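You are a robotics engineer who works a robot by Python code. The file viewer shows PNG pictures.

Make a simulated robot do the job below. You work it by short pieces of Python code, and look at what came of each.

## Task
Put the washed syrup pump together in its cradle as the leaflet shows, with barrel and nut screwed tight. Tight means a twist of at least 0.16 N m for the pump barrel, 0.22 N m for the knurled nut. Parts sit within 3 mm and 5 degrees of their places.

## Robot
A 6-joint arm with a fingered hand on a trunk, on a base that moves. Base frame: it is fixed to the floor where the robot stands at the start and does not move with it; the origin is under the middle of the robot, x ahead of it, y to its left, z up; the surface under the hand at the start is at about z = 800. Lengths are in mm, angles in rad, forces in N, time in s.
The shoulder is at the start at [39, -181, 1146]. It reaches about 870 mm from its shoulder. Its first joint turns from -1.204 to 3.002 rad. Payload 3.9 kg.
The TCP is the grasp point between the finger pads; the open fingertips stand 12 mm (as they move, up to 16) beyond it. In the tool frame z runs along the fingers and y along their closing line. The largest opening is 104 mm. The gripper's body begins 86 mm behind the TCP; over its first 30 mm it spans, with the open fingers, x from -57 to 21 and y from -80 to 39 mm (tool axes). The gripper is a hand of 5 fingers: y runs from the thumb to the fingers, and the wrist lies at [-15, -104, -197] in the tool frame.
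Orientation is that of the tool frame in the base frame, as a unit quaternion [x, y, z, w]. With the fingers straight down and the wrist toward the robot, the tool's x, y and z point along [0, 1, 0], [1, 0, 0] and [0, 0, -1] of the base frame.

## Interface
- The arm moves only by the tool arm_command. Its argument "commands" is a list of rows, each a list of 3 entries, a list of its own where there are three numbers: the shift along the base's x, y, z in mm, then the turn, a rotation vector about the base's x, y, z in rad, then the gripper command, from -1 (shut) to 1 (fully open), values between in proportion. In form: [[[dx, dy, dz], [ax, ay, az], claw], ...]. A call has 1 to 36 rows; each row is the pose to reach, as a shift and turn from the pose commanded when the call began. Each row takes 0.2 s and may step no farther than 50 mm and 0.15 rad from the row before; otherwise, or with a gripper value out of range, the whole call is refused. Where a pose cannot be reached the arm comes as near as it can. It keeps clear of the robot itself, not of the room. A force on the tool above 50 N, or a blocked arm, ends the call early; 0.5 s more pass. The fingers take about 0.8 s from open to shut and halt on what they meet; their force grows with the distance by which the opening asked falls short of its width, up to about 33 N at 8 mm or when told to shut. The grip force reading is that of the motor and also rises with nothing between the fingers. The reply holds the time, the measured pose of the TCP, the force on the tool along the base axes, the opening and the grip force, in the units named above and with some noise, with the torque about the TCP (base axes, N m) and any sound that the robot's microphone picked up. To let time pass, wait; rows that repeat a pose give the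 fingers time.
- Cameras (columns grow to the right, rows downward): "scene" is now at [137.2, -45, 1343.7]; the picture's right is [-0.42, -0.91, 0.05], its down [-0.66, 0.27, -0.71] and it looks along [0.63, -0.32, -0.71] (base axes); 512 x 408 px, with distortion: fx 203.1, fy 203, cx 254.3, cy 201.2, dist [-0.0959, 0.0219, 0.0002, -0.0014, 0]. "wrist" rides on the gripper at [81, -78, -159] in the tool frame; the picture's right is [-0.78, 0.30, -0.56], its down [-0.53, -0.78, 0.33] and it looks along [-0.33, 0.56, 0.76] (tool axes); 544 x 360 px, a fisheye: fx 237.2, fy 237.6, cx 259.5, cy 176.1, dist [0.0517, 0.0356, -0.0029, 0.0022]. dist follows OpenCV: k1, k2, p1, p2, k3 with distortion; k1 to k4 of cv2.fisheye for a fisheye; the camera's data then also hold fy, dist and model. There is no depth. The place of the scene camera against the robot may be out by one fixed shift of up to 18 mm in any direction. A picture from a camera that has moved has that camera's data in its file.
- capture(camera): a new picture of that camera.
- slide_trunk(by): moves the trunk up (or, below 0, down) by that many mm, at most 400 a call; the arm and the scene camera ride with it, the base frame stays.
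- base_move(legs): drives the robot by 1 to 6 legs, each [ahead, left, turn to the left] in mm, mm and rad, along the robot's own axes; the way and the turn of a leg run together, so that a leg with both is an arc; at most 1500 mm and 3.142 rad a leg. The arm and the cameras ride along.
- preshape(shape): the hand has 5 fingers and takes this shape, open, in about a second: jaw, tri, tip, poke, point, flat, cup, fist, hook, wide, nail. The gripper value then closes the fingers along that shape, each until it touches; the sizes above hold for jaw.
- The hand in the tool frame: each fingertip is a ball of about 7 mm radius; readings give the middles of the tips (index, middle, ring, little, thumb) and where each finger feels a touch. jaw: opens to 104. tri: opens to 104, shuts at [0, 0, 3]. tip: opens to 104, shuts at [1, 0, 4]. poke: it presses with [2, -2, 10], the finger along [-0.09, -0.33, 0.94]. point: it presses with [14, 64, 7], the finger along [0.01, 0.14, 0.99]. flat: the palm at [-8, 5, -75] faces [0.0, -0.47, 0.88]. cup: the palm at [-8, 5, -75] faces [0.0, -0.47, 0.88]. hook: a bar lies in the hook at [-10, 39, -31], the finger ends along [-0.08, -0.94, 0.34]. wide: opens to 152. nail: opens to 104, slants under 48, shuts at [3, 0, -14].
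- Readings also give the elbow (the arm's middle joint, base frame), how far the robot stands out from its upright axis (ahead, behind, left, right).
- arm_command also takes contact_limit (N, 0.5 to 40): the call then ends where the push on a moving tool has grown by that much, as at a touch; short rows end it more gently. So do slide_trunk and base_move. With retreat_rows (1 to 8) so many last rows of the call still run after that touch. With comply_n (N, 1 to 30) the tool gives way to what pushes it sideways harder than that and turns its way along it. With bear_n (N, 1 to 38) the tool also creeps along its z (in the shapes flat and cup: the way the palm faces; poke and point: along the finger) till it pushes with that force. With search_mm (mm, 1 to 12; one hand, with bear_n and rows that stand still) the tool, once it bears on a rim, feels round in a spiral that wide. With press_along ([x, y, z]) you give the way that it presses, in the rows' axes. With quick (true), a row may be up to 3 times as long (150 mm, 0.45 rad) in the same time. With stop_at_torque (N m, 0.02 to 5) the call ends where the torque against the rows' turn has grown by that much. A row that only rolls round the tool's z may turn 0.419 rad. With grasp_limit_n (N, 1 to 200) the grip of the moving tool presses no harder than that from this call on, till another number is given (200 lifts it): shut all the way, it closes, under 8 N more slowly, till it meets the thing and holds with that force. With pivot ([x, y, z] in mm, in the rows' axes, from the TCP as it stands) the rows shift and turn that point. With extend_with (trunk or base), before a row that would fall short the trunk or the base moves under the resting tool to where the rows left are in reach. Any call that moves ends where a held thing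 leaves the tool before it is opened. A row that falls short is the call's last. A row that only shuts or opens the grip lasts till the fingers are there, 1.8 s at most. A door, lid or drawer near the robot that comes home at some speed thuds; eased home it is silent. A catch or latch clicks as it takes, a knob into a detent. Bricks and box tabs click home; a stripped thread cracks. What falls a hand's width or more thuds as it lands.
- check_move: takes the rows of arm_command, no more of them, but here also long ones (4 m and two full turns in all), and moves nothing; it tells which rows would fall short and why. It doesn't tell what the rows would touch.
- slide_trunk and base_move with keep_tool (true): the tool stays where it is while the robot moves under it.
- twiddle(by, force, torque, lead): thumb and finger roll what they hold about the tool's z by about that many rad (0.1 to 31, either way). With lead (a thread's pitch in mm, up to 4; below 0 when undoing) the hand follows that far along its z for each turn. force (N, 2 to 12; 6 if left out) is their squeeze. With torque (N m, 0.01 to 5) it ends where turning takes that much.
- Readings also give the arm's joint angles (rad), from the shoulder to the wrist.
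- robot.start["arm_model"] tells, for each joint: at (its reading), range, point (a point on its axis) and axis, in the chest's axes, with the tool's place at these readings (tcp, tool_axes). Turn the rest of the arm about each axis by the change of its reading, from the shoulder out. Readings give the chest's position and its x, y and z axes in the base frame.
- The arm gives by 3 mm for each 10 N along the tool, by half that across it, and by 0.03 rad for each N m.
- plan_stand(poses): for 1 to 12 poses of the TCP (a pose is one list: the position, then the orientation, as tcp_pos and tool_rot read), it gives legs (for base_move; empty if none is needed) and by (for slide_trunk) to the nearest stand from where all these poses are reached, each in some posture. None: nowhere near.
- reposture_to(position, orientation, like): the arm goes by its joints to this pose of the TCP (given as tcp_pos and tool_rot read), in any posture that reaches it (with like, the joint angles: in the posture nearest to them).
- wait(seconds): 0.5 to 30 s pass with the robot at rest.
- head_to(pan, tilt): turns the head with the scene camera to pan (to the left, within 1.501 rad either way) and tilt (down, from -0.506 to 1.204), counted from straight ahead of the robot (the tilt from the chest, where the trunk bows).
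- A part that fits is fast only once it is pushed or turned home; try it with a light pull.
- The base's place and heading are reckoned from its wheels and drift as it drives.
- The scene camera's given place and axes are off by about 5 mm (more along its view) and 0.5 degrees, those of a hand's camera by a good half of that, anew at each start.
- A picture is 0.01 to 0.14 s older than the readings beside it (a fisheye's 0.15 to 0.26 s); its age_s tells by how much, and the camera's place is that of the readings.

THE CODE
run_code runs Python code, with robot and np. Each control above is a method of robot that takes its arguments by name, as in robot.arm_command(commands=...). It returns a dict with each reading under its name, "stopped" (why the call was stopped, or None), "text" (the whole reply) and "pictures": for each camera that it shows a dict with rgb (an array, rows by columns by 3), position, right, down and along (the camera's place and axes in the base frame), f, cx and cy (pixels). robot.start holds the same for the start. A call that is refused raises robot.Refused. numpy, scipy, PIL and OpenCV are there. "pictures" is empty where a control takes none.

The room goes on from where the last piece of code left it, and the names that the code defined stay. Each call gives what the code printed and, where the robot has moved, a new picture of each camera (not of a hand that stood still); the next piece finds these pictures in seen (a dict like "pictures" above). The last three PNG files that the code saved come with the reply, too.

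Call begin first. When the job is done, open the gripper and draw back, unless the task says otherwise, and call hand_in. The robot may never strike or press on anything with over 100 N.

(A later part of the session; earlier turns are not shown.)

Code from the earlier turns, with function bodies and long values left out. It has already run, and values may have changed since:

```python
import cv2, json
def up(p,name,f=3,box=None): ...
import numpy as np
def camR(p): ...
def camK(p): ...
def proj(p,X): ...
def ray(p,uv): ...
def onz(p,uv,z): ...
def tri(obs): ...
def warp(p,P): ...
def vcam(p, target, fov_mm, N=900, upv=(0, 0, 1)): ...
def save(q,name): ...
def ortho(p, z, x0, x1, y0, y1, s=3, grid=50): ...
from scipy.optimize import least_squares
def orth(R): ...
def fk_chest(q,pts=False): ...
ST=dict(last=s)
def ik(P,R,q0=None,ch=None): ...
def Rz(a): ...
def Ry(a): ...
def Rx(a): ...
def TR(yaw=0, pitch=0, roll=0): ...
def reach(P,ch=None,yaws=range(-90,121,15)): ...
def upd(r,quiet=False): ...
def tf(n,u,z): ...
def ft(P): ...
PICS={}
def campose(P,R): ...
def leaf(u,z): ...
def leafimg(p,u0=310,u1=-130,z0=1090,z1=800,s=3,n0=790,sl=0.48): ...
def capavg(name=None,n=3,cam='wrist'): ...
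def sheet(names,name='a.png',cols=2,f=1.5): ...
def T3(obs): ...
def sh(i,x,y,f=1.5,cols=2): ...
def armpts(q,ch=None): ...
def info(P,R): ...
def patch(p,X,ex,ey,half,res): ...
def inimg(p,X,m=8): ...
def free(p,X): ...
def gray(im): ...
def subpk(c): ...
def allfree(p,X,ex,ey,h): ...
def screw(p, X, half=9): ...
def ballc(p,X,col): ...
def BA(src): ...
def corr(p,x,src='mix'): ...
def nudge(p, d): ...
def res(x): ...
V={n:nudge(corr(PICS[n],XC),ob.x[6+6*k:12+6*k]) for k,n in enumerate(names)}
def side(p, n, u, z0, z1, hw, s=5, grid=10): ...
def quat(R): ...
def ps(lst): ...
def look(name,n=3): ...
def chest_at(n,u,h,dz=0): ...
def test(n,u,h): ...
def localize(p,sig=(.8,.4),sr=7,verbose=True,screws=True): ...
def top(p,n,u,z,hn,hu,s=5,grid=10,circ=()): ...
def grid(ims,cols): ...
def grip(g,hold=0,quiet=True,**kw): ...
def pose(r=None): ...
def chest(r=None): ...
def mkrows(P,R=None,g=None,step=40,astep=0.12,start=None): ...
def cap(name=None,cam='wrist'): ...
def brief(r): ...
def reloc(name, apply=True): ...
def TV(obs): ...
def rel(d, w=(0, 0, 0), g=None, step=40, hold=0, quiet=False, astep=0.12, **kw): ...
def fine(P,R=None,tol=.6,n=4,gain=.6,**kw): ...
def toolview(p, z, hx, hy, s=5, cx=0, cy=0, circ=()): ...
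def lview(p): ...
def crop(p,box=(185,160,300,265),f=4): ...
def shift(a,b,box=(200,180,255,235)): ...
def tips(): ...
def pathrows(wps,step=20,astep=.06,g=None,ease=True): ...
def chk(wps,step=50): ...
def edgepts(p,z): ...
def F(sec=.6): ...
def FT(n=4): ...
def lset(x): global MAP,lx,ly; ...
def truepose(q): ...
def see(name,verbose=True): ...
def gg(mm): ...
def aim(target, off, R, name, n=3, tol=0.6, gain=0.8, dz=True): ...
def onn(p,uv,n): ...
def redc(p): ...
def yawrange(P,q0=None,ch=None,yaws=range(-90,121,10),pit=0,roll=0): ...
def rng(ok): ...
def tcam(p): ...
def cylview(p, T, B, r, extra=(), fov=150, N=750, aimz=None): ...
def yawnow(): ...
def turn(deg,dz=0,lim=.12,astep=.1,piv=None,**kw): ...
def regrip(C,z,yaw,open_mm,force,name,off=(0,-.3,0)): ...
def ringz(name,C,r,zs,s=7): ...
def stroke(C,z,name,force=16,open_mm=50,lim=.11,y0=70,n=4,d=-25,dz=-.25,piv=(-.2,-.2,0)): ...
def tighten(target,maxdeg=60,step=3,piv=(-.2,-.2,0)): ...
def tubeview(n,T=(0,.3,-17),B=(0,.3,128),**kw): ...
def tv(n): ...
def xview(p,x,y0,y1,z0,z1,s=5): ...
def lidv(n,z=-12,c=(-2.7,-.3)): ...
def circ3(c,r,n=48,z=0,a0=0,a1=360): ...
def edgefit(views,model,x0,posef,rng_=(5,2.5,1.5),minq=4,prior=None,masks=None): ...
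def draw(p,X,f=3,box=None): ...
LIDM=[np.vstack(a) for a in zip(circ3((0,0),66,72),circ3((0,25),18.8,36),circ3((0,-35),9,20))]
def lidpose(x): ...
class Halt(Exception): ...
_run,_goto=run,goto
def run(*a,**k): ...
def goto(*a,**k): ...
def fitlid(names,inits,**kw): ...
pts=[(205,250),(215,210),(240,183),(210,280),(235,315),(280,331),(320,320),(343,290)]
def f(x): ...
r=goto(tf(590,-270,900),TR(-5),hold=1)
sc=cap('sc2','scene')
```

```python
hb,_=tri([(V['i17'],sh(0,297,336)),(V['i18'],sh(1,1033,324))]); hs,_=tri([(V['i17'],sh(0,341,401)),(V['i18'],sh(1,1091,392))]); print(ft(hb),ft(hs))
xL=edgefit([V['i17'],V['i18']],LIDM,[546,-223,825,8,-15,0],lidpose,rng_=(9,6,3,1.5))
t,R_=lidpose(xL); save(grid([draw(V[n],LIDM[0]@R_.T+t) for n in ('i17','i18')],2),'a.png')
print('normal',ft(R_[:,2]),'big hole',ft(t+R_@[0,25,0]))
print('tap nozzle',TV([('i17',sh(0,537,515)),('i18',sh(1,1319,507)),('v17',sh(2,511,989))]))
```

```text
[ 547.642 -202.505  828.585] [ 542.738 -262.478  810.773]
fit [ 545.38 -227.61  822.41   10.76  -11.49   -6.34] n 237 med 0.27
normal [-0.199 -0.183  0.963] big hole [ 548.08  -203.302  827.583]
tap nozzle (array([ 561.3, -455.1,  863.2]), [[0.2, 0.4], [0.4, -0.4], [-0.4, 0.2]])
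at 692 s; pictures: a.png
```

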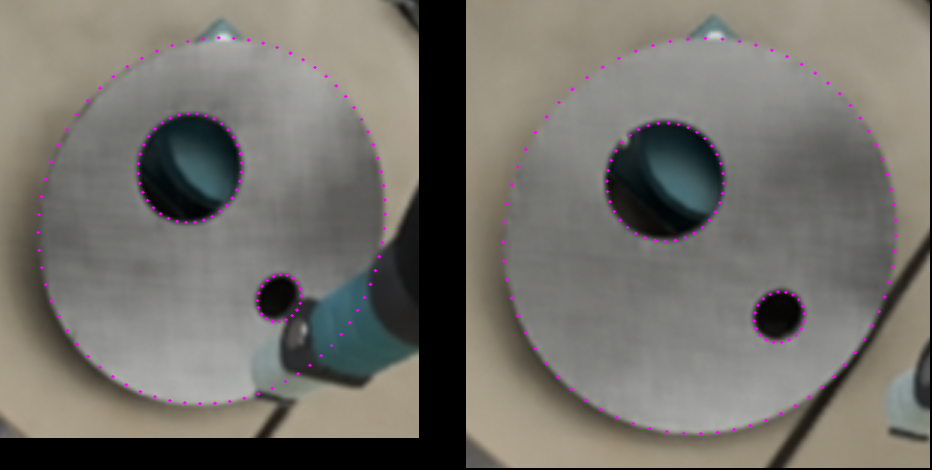

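```python
Rp=TR(-7.5,7)
r=grip(.78,grasp_limit_n=15)
r=run([(tf(540,-240,880),Rp),(tf(520,-232.2,850),Rp)],step=15,astep=.08)
P,Rr=see('i19'); print(ST['last']['fingertips'])
r=rel((0,0,-24),step=2,contact_limit=5.5,hold=1); print(FT(2)); print(ST['last'].get('touch'))
P,Rr=see('i20')
xL2=edgefit([V['i20']],LIDM,[545,-228,826,0,0,-6],lidpose,rng_=(6,3,1.5),prior=np.array([.01,.01,.3,.03,.03,.05]))
t,R_=lidpose(xL2); save(draw(V['i20'],LIDM[0]@R_.T+t,4),'a.png')
```

```text
t 696.2 nuz [ 519.8 -233.8  849. ] ypr [-7.9  6.7  0. ] F [-0.7 -0.1  0.4] T [0.02 0.01 0.  ] gap 95.6 gf 0.1 | stopped: None | joints allow a turn about the tool's z of: [2.269, -2.269]
no landmarks
  seen tcp [ 519.5 -234.   849.4] ypr [-7.74  6.87  0.03] minus reading [-0.3 -0.3  0.3]
[[7.4, 48.6, 5.3], [-9.1, 52.9, 4.0], [-25.0, -6.6, -55.4], [-35.6, -8.2, -61.3], [0.2, -53.6, 3.1]]
t 699.8 nuz [ 521.  -233.4  829.2] ypr [-7.8  7.8  0. ] F [ 0.1 -0.3  1.1] T [-0.   -0.06 -0.03] gap 92.5 gf 0.0 | stopped: stopped in row 13: the force on the tool changed by as much as was asked; the commanded pose now lies on the row's line, as far along as the tool got | touch: [-, [-11.5, 54.9, 11.9], -, -, -] ; joints allow a turn about the tool's z of: [2.443, -2.443] ; stopped in row 13: the force on the tool changed by as much as was asked; the commanded pose now lies on the row's line, as far along as the tool got
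(array([-0.23, -0.47,  1.63]), array([-0.014, -0.088, -0.01 ]))
[None, [-11.4, 54.9, 10.9], None, None, None]
no landmarks
  seen tcp [ 520.6 -233.1  830.3] ypr [-7.59  7.85  0.04] minus reading [ 0.5 -0.9 -0.2]
fit [ 546.98 -227.98  824.84   -0.35   -0.25   -7.03] n 90 med 0.21
at 701 s; pictures: scene, wrist, a.png
```

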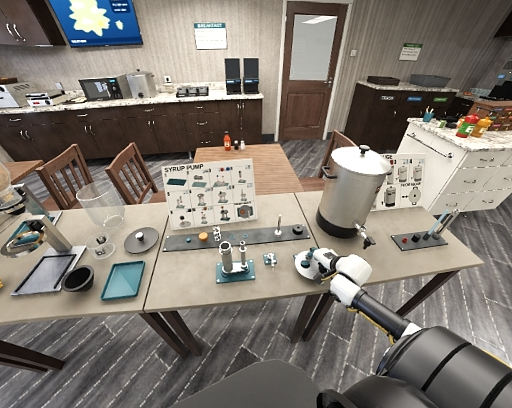

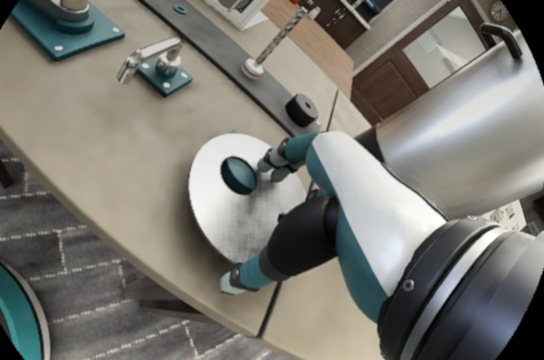

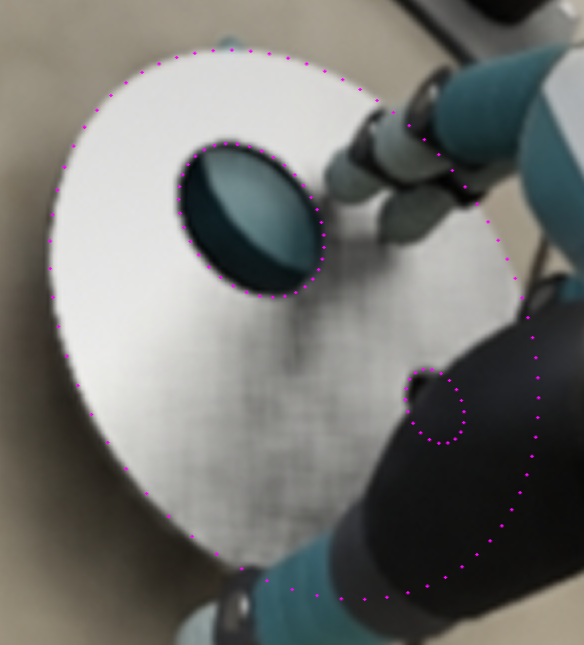

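```python
r=rel((0,0,-.8),hold=1,quiet=True)
r=rel((31,13,0),step=3,contact_limit=8,hold=1); print(FT(2)); print(ST['last'].get('touch'))
P,Rr=see('i21')
xL2=edgefit([V['i21']],LIDM,xL2+[27,11,0,0,0,0],lidpose,rng_=(10,6,3,1.5),prior=np.array([.01,.01,.3,.03,.03,.05]))
t,R_=lidpose(xL2); save(draw(V['i21'],LIDM[0]@R_.T+t,4),'a.png')
```

```text
t 704.8 nuz [ 551.  -220.9  829.9] ypr [-7.8  7.9  0.1] F [-0.6  0.3  2.4] T [-0.05 -0.11 -0.01] gap 92.2 gf 0.2 | stopped: None | touch: [-, [-11.3, 54.9, 12.3], -, -, [0.7, -46.3, -1.4]] ; joints allow a turn about the tool's z of: [2.618, -2.618]
(array([-0.8 , -0.36,  1.5 ]), array([-0.02 , -0.069, -0.03 ]))
[None, [-10.7, 54.2, 12.0], None, None, [1.0, -46.6, -1.1]]
no landmarks
  seen tcp [ 550.5 -220.2  829.3] ypr [-7.7   7.83  0.11] minus reading [-0.3  0.7 -0.5]
fit [ 571.72 -218.6   822.77    0.39   -1.21   -8.74] n 89 med 0.2
at 706 s; pictures: scene, wrist, a.png
```

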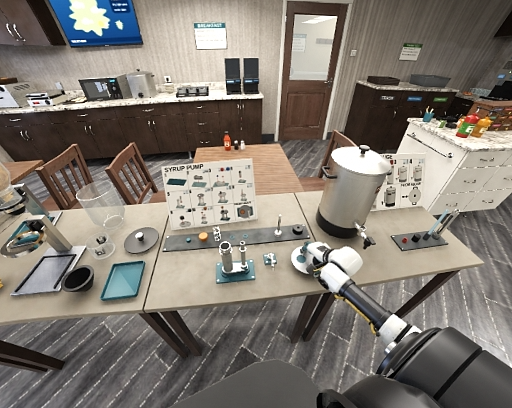

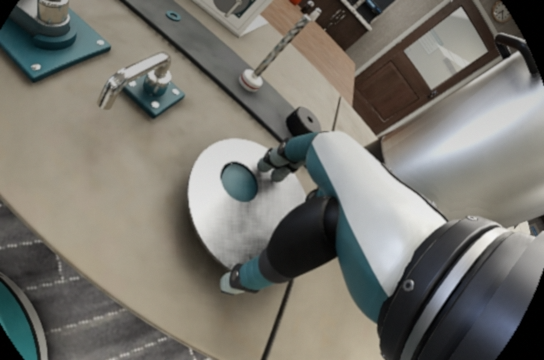

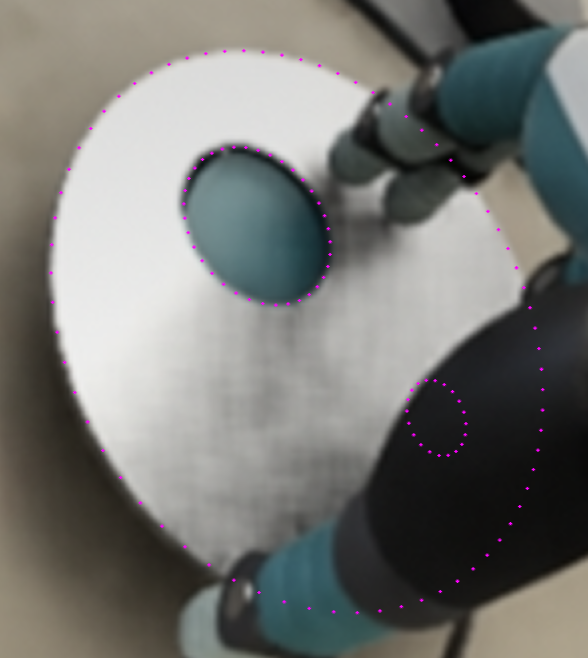

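```python
r=rel((-3,0,12),step=4); r=rel((0,0,30),step=12)
r=run([(tf(590,-255,900),TR(-15))],step=20,astep=.08)
upd(robot.preshape(shape='wide'),True); ST['g']=1
P,Rr=see('i22')
r=goto(tf(560,-200,920),TR(10),hold=1); P,Rr=see('i23')
xL=edgefit([V['i22'],V['i23']],LIDM,[571,-218,825.5,0,0,-8.7],lidpose,rng_=(6,3,1.5))
x0L=edgefit([V[n] for n in ('v16','v17','i1','i2','v6')],LIDM,[576.3,-206.5,826,0,0,0],lidpose,rng_=(3,1.5))
save(grid([top(V[n],565,-200,822,40,45,6,circ=[(576.3,-206.5,30)]) for n in ('i17','i18','i1','i2')],2),'a.png')
```

```text
t 707.5 nuz [ 549.4 -219.3  841.4] ypr [-7.8  7.6  0. ] F [-0.4 -0.8  0.1] T [-0.02  0.    0.02] gap 90.8 gf 0.1 | stopped: None | joints allow a turn about the tool's z of: [2.443, -2.443]
t 708.4 nuz [ 550.1 -219.6  871.7] ypr [-7.8  7.6  0. ] F [-0.1 -0.   0.3] T [0.   0.   0.01] gap 90.8 gf 0.1 | stopped: None | joints allow a turn about the tool's z of: [2.269, -2.269]
t 710.0 nuz [ 590.6 -256.4  899. ] ypr [-15.   -0.2   0.1] F [ 0.  -0.1 -0.2] T [-0.    0.01  0.  ] gap 90.8 gf 0.2 | stopped: None | joints allow a turn about the tool's z of: [2.094, -1.92]
no landmarks
  seen tcp [ 590.  -256.3  898.6] ypr [-14.88  -0.02   0.14] minus reading [-0.5 -0.1 -0.5]
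t 712.7 nuz [ 559.2 -199.5  921.9] ypr [10.  -0.1 -0.2] F [-0.3  1.   0. ] T [-0.03 -0.02  0.02] gap 152.0 gf 0.1 | stopped: None | joints allow a turn about the tool's z of: [2.094, -1.571]
loc: leaflet 17 screws 2 shift(n,u,z) [-1.6 -0.6 -0. ] rot deg [-0.02 -0.    0.08] rms 0.11
  seen tcp [ 558.8 -199.9  921.6] ypr [ 9.98 -0.1  -0.14] minus reading [-0.7 -0.4 -0.4]
fit [ 573.11 -218.91  824.43   -2.11   -1.46   -9.59] n 235 med 0.38
fit [ 576.17 -207.24  825.49   -0.37   -0.3    -0.09] n 581 med 0.24
at 713 s; pictures: scene, wrist, a.png
```

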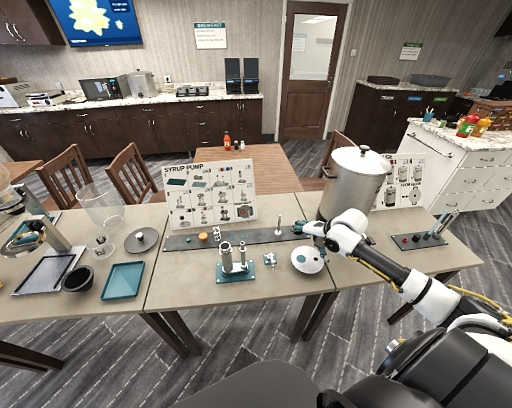

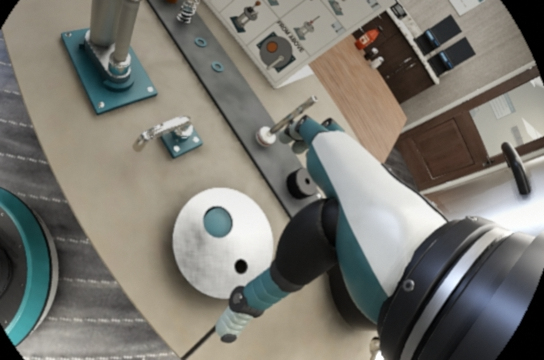

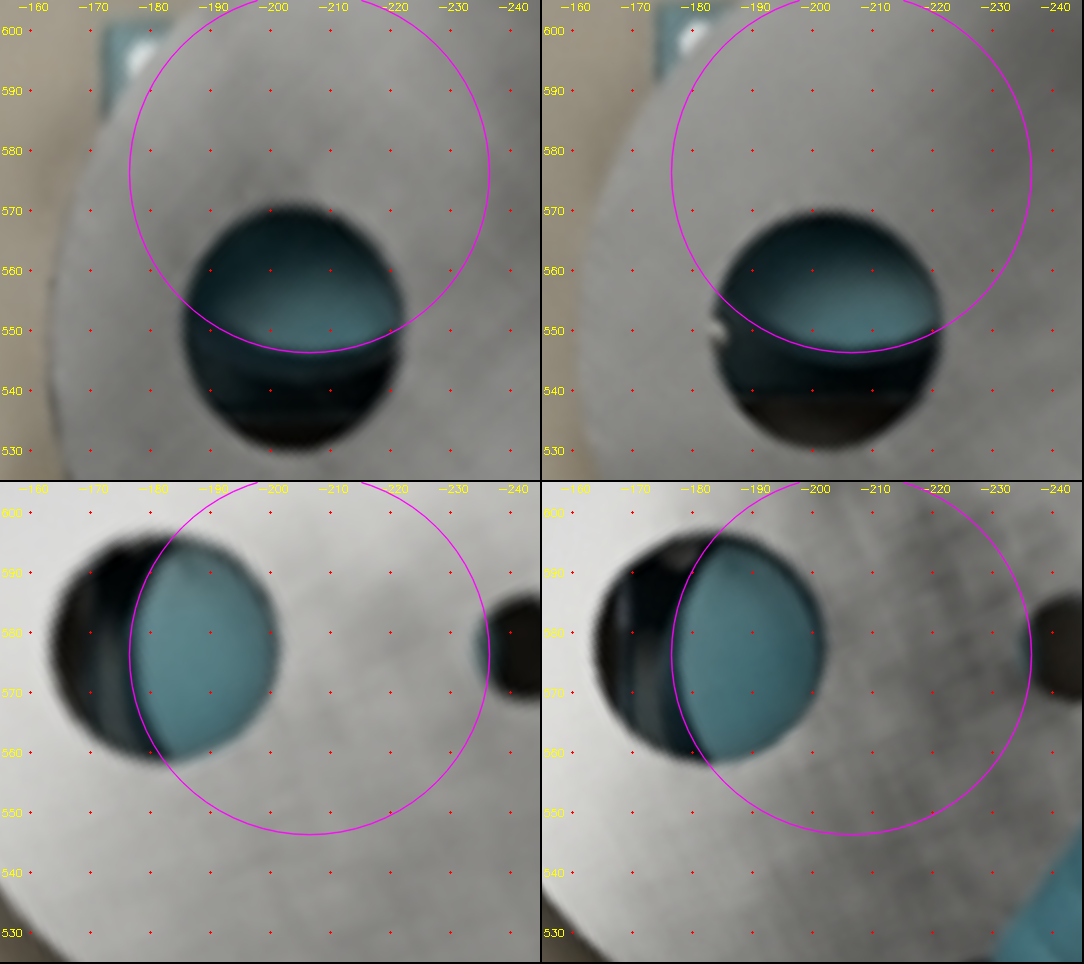

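```python
R=TR(-27); offl=np.array([-2.5,0,0.]); Lc=tf(573,-218.7,0)
r=grip(.97)
r=run([(Lc+[0,0,850]-R@offl,R)],step=20,astep=.08)
P,Rr=see('i24')
x=edgefit([V['i24']],LIDM,[573,-218.7,825.5,0,0,-9.5],lidpose,rng_=(4,2,1.5),prior=np.array([.01,.01,5,5,5,.05]))
Lc=tf(x[0],x[1],0); e=ft(Lc+[0,0,814.5]-(P+Rr@offl)); print(e)
r=rel(e,step=6,contact_limit=3)
if r['stopped']: raise Halt('touch')
r=grip(.85,hold=1,grasp_limit_n=4)
r=grip(.76,hold=5,quiet=False,grasp_limit_n=4); print(r['fingertips'])
look('i25'); save(lidv('i25',-11),'a.png')
```

```text
t 716.4 nuz [ 573.1 -215.6  848.8] ypr [-26.7  -0.4   0.1] F [-0.   0.1 -0.2] T [0.01 0.03 0.02] gap 148.9 gf 0.1 | stopped: None | joints allow a turn about the tool's z of: [2.793, -2.443]
no landmarks
  seen tcp [ 573.5 -215.8  848.4] ypr [-26.37  -0.3   -0.03] minus reading [ 0.2 -0.2  0.2]
fit [ 573.47 -218.03  825.5    -0.01   -0.03   -8.79] n 106 med 0.25
[  0.355   0.203 -33.906]
t 718.8 nuz [ 573.3 -216.2  815.3] ypr [-27.1  -0.2   0.1] F [0.6 0.1 0. ] T [-0.02  0.03  0.  ] gap 148.9 gf 0.1 | stopped: None | joints allow a turn about the tool's z of: [2.443, -2.094]
t 722.2 nuz [ 573.8 -216.3  815.2] ypr [-27.1  -0.2   0.1] F [-0.8 -0.1  0.8] T [0.01 0.01 0.01] gap 130.7 gf 0.4 | stopped: None | mean force: [-0.22, 0.09, 0.65] ; touch: [[6.0, 67.0, -11.9], -, [-25.5, 63.4, -9.2], -, [-1.2, -63.4, -11.1]] ; joints allow a turn about the tool's z of: [2.443, -2.094]
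[[6.5, 72.8, -6.5], [-10.6, 73.1, -3.5], [-27.0, 69.5, -5.2], [-43.2, 63.7, -23.8], [-0.2, -72.4, -5.8]]
at 723 s; pictures: scene, wrist, a.png
```

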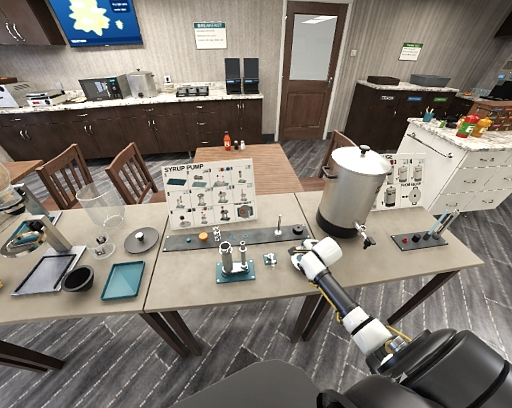

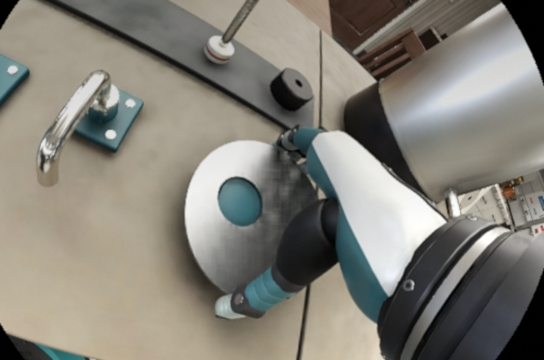

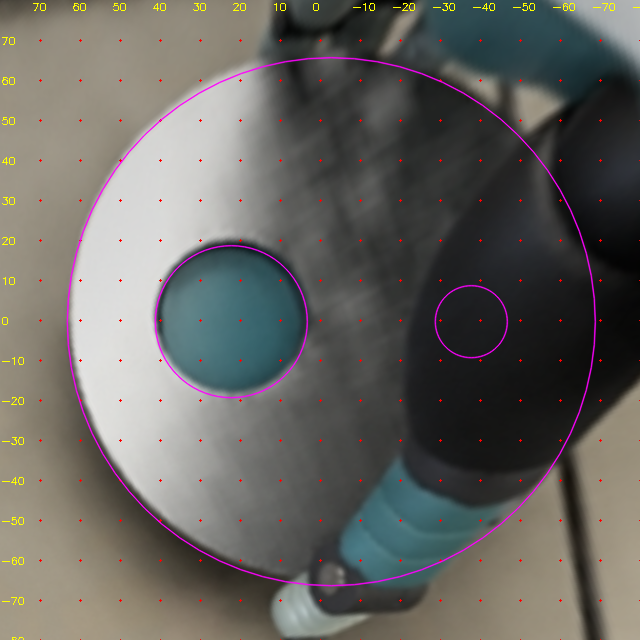

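```python
r=grip(.72,hold=3,quiet=False,grasp_limit_n=4)
r=rel((5.3,32,0),step=4,contact_limit=6,hold=1)
look('i26')
x=edgefit([V['i26']],LIDM,[578.7,-186,825.5,0,0,-9],lidpose,rng_=(8,4,2,1.5),prior=np.array([.01,.01,5,5,5,.05]))
save(grid([lidv('i26',-10.5),top(V['i26'],578,-175,822,40,45,6,circ=[(576.2,-207.2,30)])],2),'a.png')
```

```text
t 723.6 nuz [ 574.  -216.4  814.9] ypr [-27.1  -0.2   0.1] F [-0.1  0.4  0.9] T [0.   0.03 0.03] gap 130.4 gf 0.0 | stopped: None | mean force: [0.53, -0.02, 0.48] ; touch: [[5.8, 65.8, -10.4], -, -, -, [-1.5, -64.3, -11.5]] ; joints allow a turn about the tool's z of: [2.443, -2.094]
t 726.1 nuz [ 578.5 -183.8  814.7] ypr [-27.1  -0.2   0.1] F [-0.3 -0.4  0.8] T [-0.03  0.05  0.02] gap 130.4 gf 0.0 | stopped: None | touch: [[5.3, 65.2, -11.6], [-11.6, 65.9, -8.0], [-26.5, 64.1, -10.0], -, [0.1, -64.1, -11.5]] ; joints allow a turn about the tool's z of: [2.443, -2.094]
fit [ 578.3  -190.24  826.02   -0.02   -0.     -6.81] n 88 med 0.29
at 727 s; pictures: scene, wrist, a.png
```

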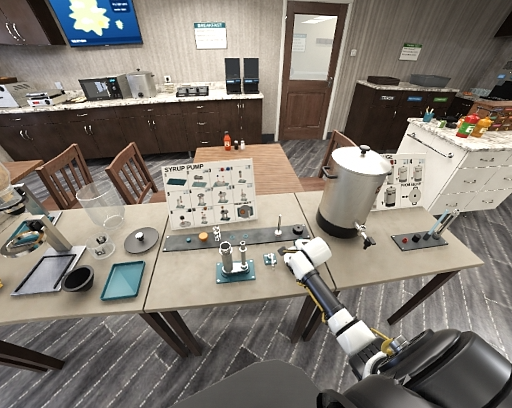

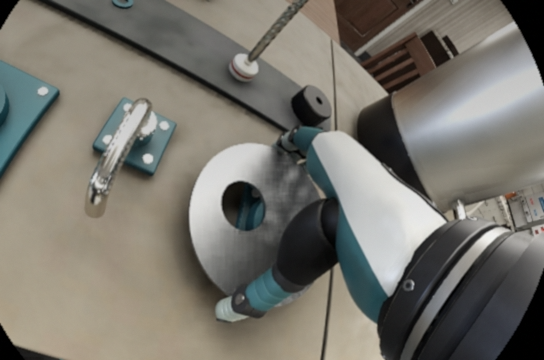

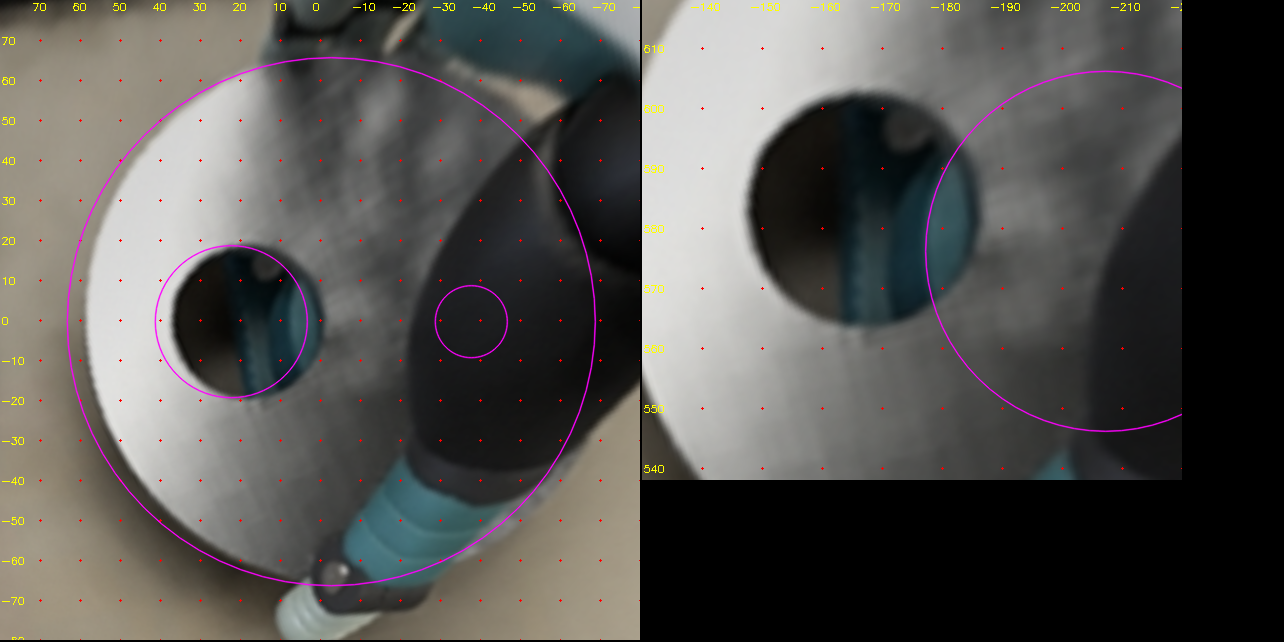

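```python
r=rel((0.6,5.3,0),step=2,contact_limit=6,hold=1)
r=grip(.95,hold=1); r=rel((0,0,40),step=10); r=goto(tf(585,-225,890),TR(-15),hold=1)
P,Rr=see('i27')
r=goto(tf(560,-170,915),TR(15),hold=1); P,Rr=see('i28')
xL=edgefit([V['i27'],V['i28']],LIDM,[579,-185,825.5,0,0,-7],lidpose,rng_=(6,3,1.5),prior=np.array([.01,.01,5,5,5,.05]))
t,R_=lidpose(xL); HB=t+R_@[0,25,0]; print(ft(HB))
save(grid([top(V[n],578,-170,z,32,40,6,circ=[(576.2,-207.2,30),(*ft(HB)[:2],19)]) for z in (825.5,822) for n in ('i27','i28')],2),'a.png')
```

```text
t 727.6 nuz [ 579.1 -178.7  815.3] ypr [-27.1  -0.2   0.1] F [ 0.5  0.2 -0.4] T [0.03 0.02 0.  ] gap 129.9 gf 0.1 | stopped: None | touch: [-, -, [-25.4, 64.3, -9.6], -, [-1.3, -64.9, -10.3]] ; joints allow a turn about the tool's z of: [2.443, -2.094]
t 729.8 nuz [ 577.3 -177.   854.9] ypr [-27.1  -0.2  -0. ] F [0.2 0.2 1. ] T [0.   0.02 0.02] gap 148.6 gf 0.1 | stopped: None | joints allow a turn about the tool's z of: [2.793, -2.618]
t 731.0 nuz [ 587.1 -224.8  890.6] ypr [-14.5  -0.2   0.1] F [-0.3 -0.5  0.1] T [-0.02  0.03 -0.01] gap 148.6 gf 0.0 | stopped: None | joints allow a turn about the tool's z of: [2.094, -2.094]
no landmarks
  seen tcp [ 587.5 -225.7  891.2] ypr [-14.51  -0.09   0.04] minus reading [ 0.4 -0.8  0.6]
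t 732.9 nuz [ 559.1 -171.   914. ] ypr [14.8  0.4  0. ] F [-0.5  0.6  0.2] T [0.01 0.   0.03] gap 148.6 gf 0.0 | stopped: None | joints allow a turn about the tool's z of: [2.269, -1.396]
loc: leaflet 34 screws 2 shift(n,u,z) [-0.2 -0.4 -0.4] rot deg [-0.02  0.    0.07] rms 0.09
  seen tcp [ 558.5 -171.7  913.8] ypr [14.78  0.43 -0.08] minus reading [-0.8 -0.3  0. ]
fit [ 577.59 -186.18  825.49   -0.02   -1.25   -6.14] n 239 med 0.4
[ 580.261 -161.327  825.54 ]
at 733 s; pictures: scene, wrist, a.png
```

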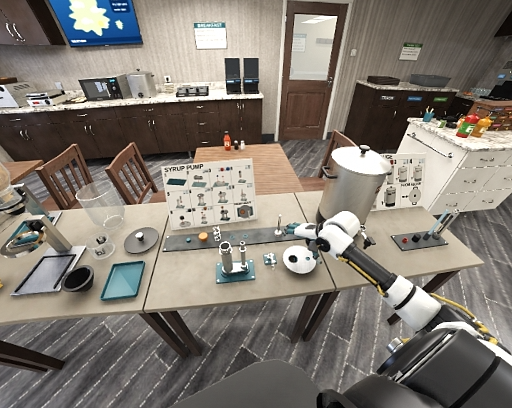

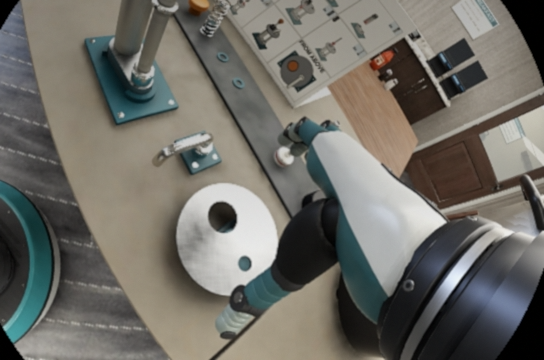

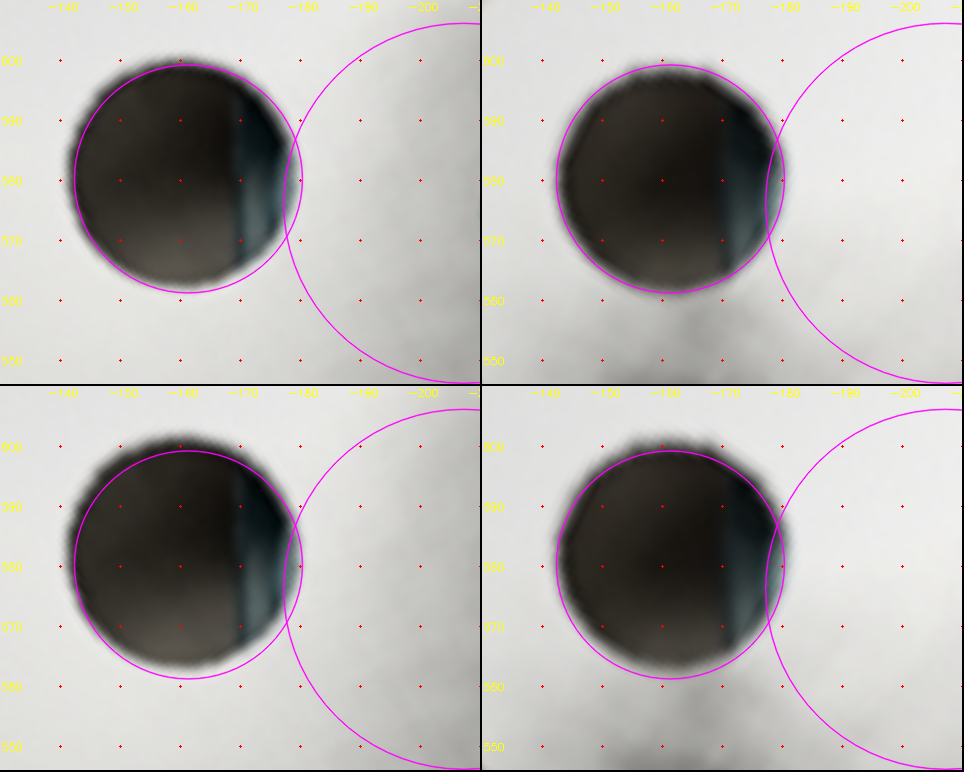

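```python
upd(robot.preshape(shape='tri'),True); ST['g']=1
Rg=TR(66.4); HB=tf(580.2,-161.3,0); offh=np.array([0,54.,0])
r=grip(.74,grasp_limit_n=15)
r=run([(tf(570,-205,900),TR(45)),(HB+[0,0,850]-Rg@offh,Rg)],step=15,astep=.08)
P,Rr=aim(HB+[0,0,843],offh,Rg,'j1',n=3); print(ST['last']['fingertips'])
save(grid([top(V['j1'],578,-190,825.5,75,75,4,circ=[(580.2,-161.3,19),(577.6,-186.2,66)]),toolview(V['j1'],3.5,40,40,7,cy=50,circ=[(0,54,19)])],2),'a.png')
```

```text
t 739.4 nuz [ 572.6 -215.4  850.2] ypr [66.5 -0.1 -0.2] F [-0.7  0.7 -0.8] T [-0.02  0.    0.01] gap 89.6 gf 0.1 | stopped: None | joints allow a turn about the tool's z of: [4.363, -0.873]
  aim err [ 1.9 -1.2 -6.7] rot [ 0.13  0.25 -0.16] seen-reading [ 0.   1.6 -0.5]
  aim err [ 0.5 -0.8 -1. ] rot [ 0.02 -0.34 -0.21] seen-reading [-1.5  0.6  0.8]
  aim err [-0.8 -0.4 -0. ] rot [ 0.04  0.14 -0.21] seen-reading [-0.9  1.6 -1. ]
[[8.2, 52.0, 4.0], [-8.7, 52.4, 3.6], [-25.4, -7.3, -54.8], [-36.6, -7.8, -61.9], [0.4, -52.6, 3.2]]
at 742 s; pictures: scene, wrist, a.png
```

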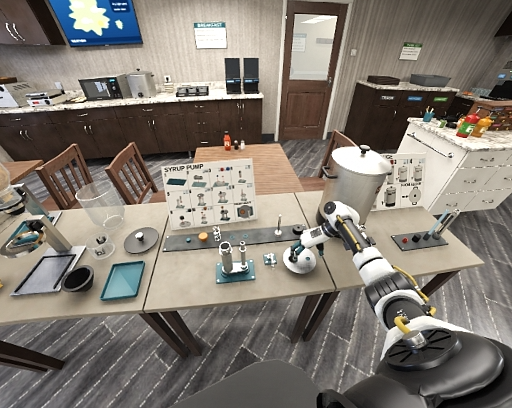

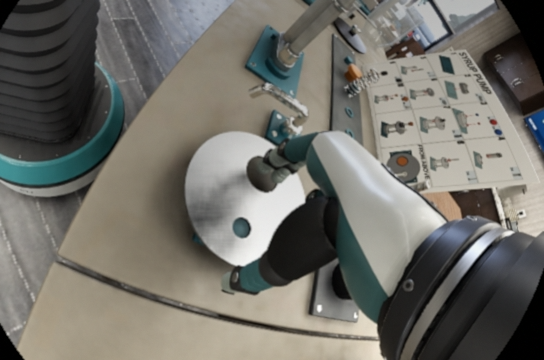

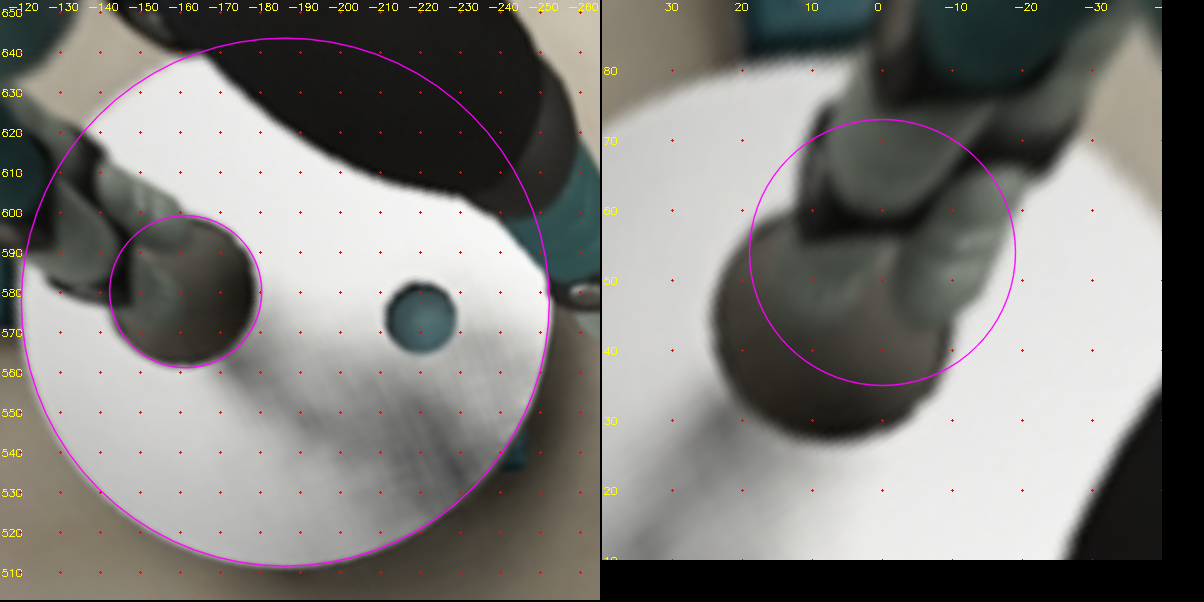

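```python
r=rel((-.4,0,-18.5),step=2.5,contact_limit=2)
if r['stopped']: raise Halt('touch')
P,Rr=see('j2')
r=grip(.55,hold=2,quiet=False,grasp_limit_n=5)
r=grip(.2,hold=5,quiet=False,grasp_limit_n=5)
r=grip(.2,hold=5,quiet=False,grasp_limit_n=12); r=upd(robot.wait(seconds=1.5)); print(r['fingertips'])
P,Rr=see('j3')
def lidtool(x): return np.array(x[:3]),Rx(x[3])@Ry(x[4])@Rz(x[5])
def lidfit(n,x0,prior=(.02,.02,.15,.1,.1,.05),rng_=(5,2.5,1.5)):
    x=edgefit([tcam(V[n])],LIDM,x0,lidtool,rng_=rng_,prior=np.array(prior),masks=[HM]); t,R_=lidtool(x)
    return x,draw(tcam(V[n]),LIDM[0]@R_.T+t,4)
HM=np.zeros((360,544),np.uint8); cv2.fillPoly(HM,[np.array([(246,178),(262,150),(305,125),(345,120),(544,225),(544,360),(372,360),(335,262),(270,290),(222,296),(222,262),(265,245),(285,210),(312,195),(285,197),(262,194)])],1)
xt,a=lidfit('j2',[0,29,-1,0,0,0]); xt,b=lidfit('j3',xt)
save(grid([a,b],2),'a.png')
```

```text
t 744.2 nuz [ 575.7 -218.1  825.6] ypr [66.5  0.  -0.2] F [0.  0.5 0.6] T [-0.02  0.03  0.04] gap 89.6 gf 0.1 | stopped: None | joints allow a turn about the tool's z of: [4.189, -0.524]
loc: leaflet 119 screws 1 shift(n,u,z) [-0.7  2.   0.1] rot deg [ 0.01  0.11 -0.01] rms 0.1
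  seen tcp [ 575.  -215.6  824.8] ypr [66.6  -0.02 -0.11] minus reading [-0.8  2.3 -0.8]
t 745.7 nuz [ 575.8 -217.9  825.6] ypr [66.5  0.  -0.2] F [-0.  -0.9 -0.6] T [ 0.   -0.01  0.04] gap 79.9 gf 0.1 | stopped: None | mean force: [-0.16, -0.03, -0.25] ; joints allow a turn about the tool's z of: [4.189, -0.524]
t 747.5 nuz [ 575.9 -217.7  825.5] ypr [66.5 -0.1 -0.2] F [ 0.4  1.3 -0.1] T [-0.04  0.02  0.  ] gap 74.3 gf 5.4 | stopped: None | mean force: [0.33, 0.59, 0.06] ; touch: [[11.1, 39.5, 3.6], [-10.7, 39.0, 2.9], -, -, [0.9, -37.2, 2.2]] ; joints allow a turn about the tool's z of: [4.189, -0.524]
t 748.8 nuz [ 575.4 -216.9  824.4] ypr [66.5 -0.1 -0.1] F [0.3 2.4 1. ] T [-0.05  0.03 -0.01] gap 68.8 gf 12.1 | stopped: None | mean force: [0.72, 1.34, -0.11] ; touch: [[10.7, 38.2, 1.4], [-9.6, 39.2, 2.3], -, -, [0.3, -36.5, 1.4]] ; joints allow a turn about the tool's z of: [4.189, -0.524]
t 750.3 nuz [ 575.4 -217.   824.4] ypr [66.5 -0.1 -0.1] F [ 1.2  2.4 -0.5] T [ 0.03 -0.01 -0.03] gap 69.1 gf 12.2 | stopped: None | mean force: [1.01, 2.09, 0.13] ; touch: [[11.3, 39.6, 1.7], [-10.0, 39.3, 2.0], -, -, [0.6, -35.6, 1.9]]
[[8.1, 42.2, 3.8], [-8.5, 42.6, 3.5], [-25.5, -4.5, -65.2], [-36.5, -6.0, -69.9], [0.0, -41.0, 3.2]]
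loc: leaflet 120 screws 1 shift(n,u,z) [-0.4  1.7  0.2] rot deg [ 0.05  0.06 -0.  ] rms 0.09
  seen tcp [ 575.4 -215.1  824.2] ypr [66.61 -0.08 -0.1 ] minus reading [-0.   1.9 -0.2]
fit [ 0.93 30.03 -1.21 -0.14 -1.03  0.5 ] n 58 med 0.16
fit [ 1.63 30.   -2.66 -0.33 -3.51  1.49] n 59 med 0.18
at 751 s; pictures: scene, wrist, a.png
```

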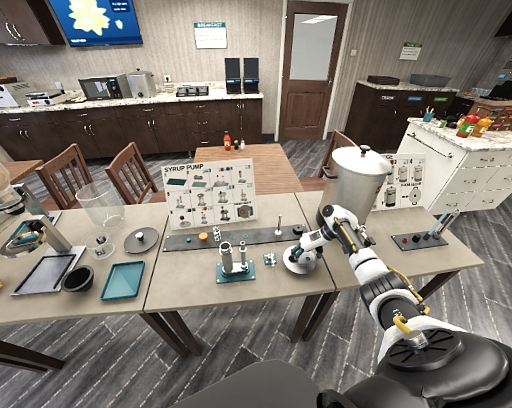

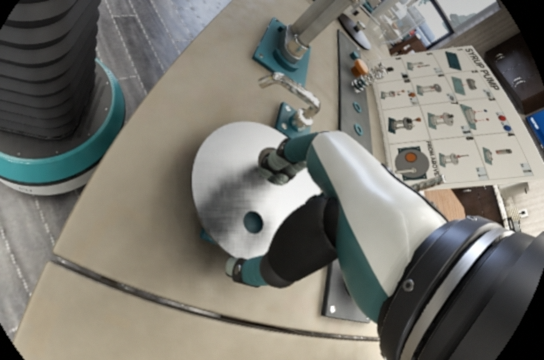

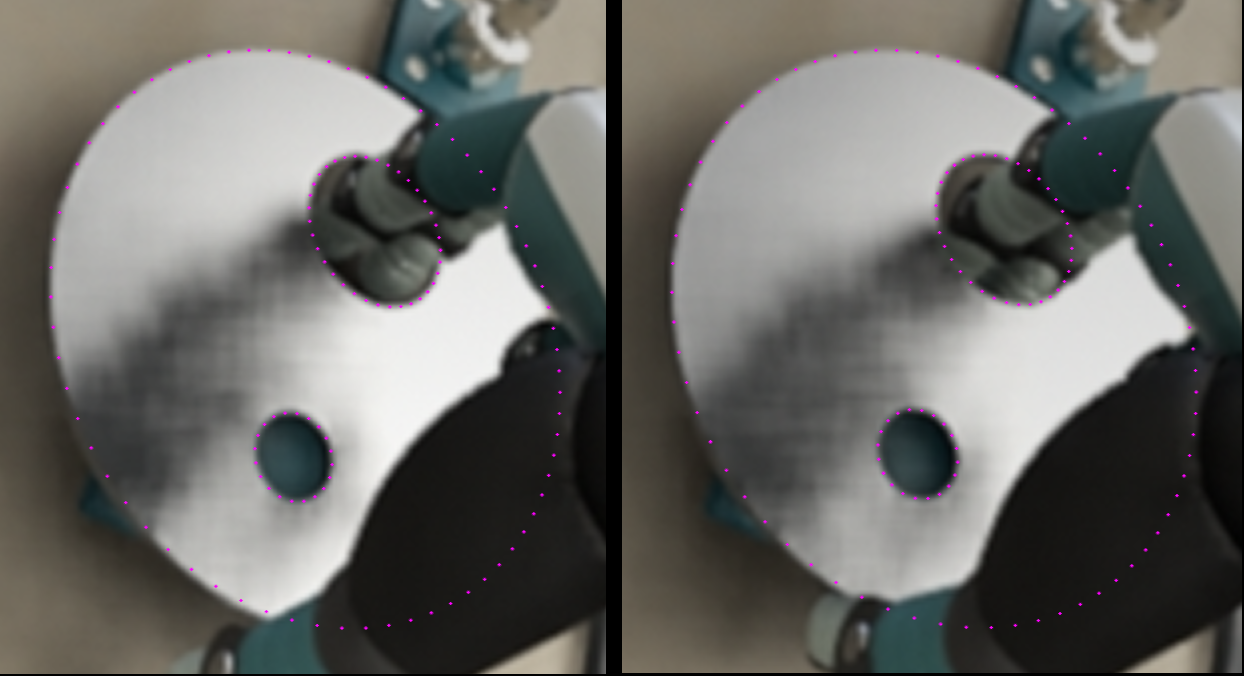

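```python
r=rel((0,-.5,6),step=1.5,hold=2); print(FT(2)); print(ST['last']['fingertips'],ST['last'].get('touch'))
look('j4'); xt,a=lidfit('j4',xt); save(a,'a.png')
```

```text
t 752.3 nuz [ 577.1 -217.5  830.5] ypr [66.5 -0.1 -0.2] F [ 0.7  1.2 -0.9] T [ 0.    0.   -0.03] gap 66.8 gf 11.6 | stopped: None | mean force: [0.27, 0.83, -0.81] ; touch: [[11.1, 39.1, 2.2], [-10.5, 39.6, 1.1], -, -, [-0.4, -36.4, 1.2]] ; joints allow a turn about the tool's z of: [4.189, -0.524]
(array([ 0.59,  1.14, -0.5 ]), array([0.008, 0.008, 0.   ]))
[[8.8, 41.8, 4.1], [-8.0, 40.7, 3.1], [-26.4, -4.6, -65.3], [-36.5, -6.0, -69.9], [-0.6, -41.2, 4.0]] [[11.7, 39.7, 0.0], [-10.2, 39.1, 0.9], None, None, [0.5, -35.4, 1.8]]
fit [ 2.76 29.28 -4.15 -1.6  -8.9   0.67] n 64 med 0.22
at 754 s; pictures: scene, wrist, a.png
```

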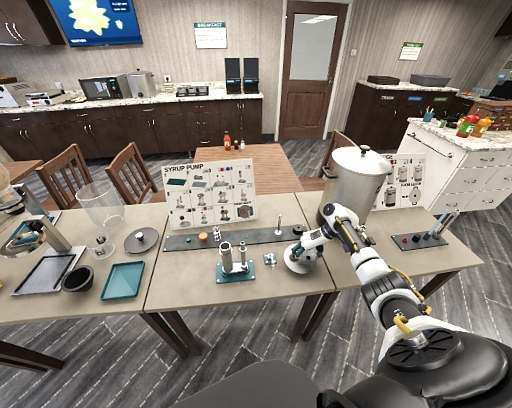

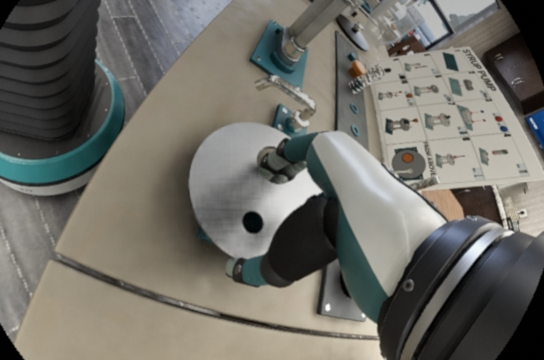

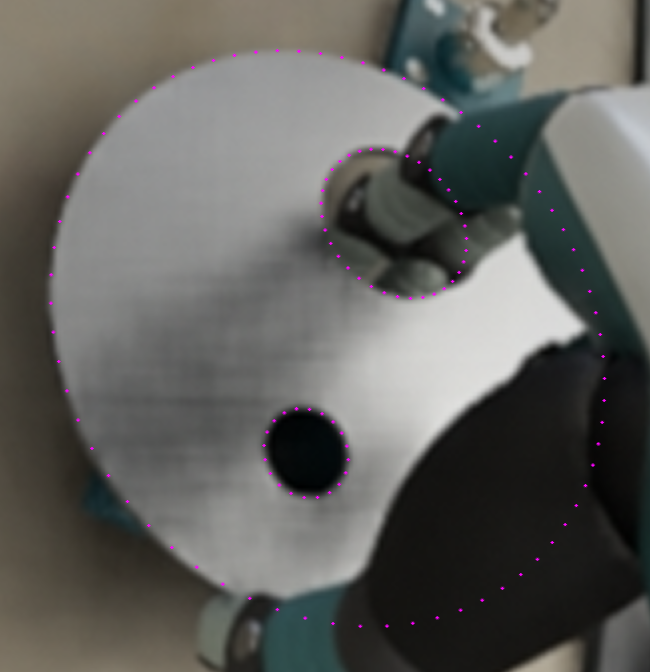

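```python
r=rel((0,0,6),step=1.5,hold=2); print(FT(2)); print(ST['last']['fingertips'],ST['last'].get('touch'))
look('j5'); xt,a=lidfit('j5',xt,rng_=(8,4,2,1.5),prior=(.01,.01,.05,.02,.02,.02))
upd(robot.wait(seconds=2)); look('j6'); xt,b=lidfit('j6',xt,rng_=(8,4,2,1.5),prior=(.01,.01,.05,.02,.02,.02))
save(grid([a,b],2),'a.png')
```

```text
t 755.1 nuz [ 575.2 -218.9  835.3] ypr [66.5 -0.1 -0.1] F [-0.1 -0.  -1.6] T [-0.03  0.02 -0.04] gap 67.3 gf 11.9 | stopped: None | mean force: [0.23, 0.28, -0.86] ; touch: [[11.2, 39.3, 1.6], [-12.2, 40.8, -3.5], -, -, [2.0, -35.6, 2.9]] ; joints allow a turn about the tool's z of: [4.189, -0.524]
(array([ 0.25,  0.19, -1.14]), array([-0.057, -0.002,  0.03 ]))
[[8.8, 41.8, 4.1], [-9.3, 40.5, 4.4], [-26.4, -4.6, -65.3], [-36.5, -6.0, -69.9], [0.1, -40.5, 3.6]] [[10.7, 39.4, 1.3], [-10.9, 41.0, -2.7], None, None, [0.5, -35.6, 1.6]]
fit [  3.38  29.44  -5.13  -1.5  -11.66   0.66] n 62 med 0.21
t 758.6 nuz [ 575.4 -218.8  835.4] ypr [66.5 -0.1 -0.1] F [ 0.5  0.2 -1.4] T [-0.04 -0.01 -0.02] gap 66.5 gf 12.3 | stopped: None | mean force: [-0.01, -0.01, -1.36] ; touch: [[11.2, 38.3, 0.3], [-11.0, 41.4, -3.0], -, -, [1.0, -35.8, 2.5]]
fit [  3.26  29.54  -4.88  -1.52 -11.02   0.69] n 61 med 0.2
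at 759 s; pictures: scene, wrist, a.png
```

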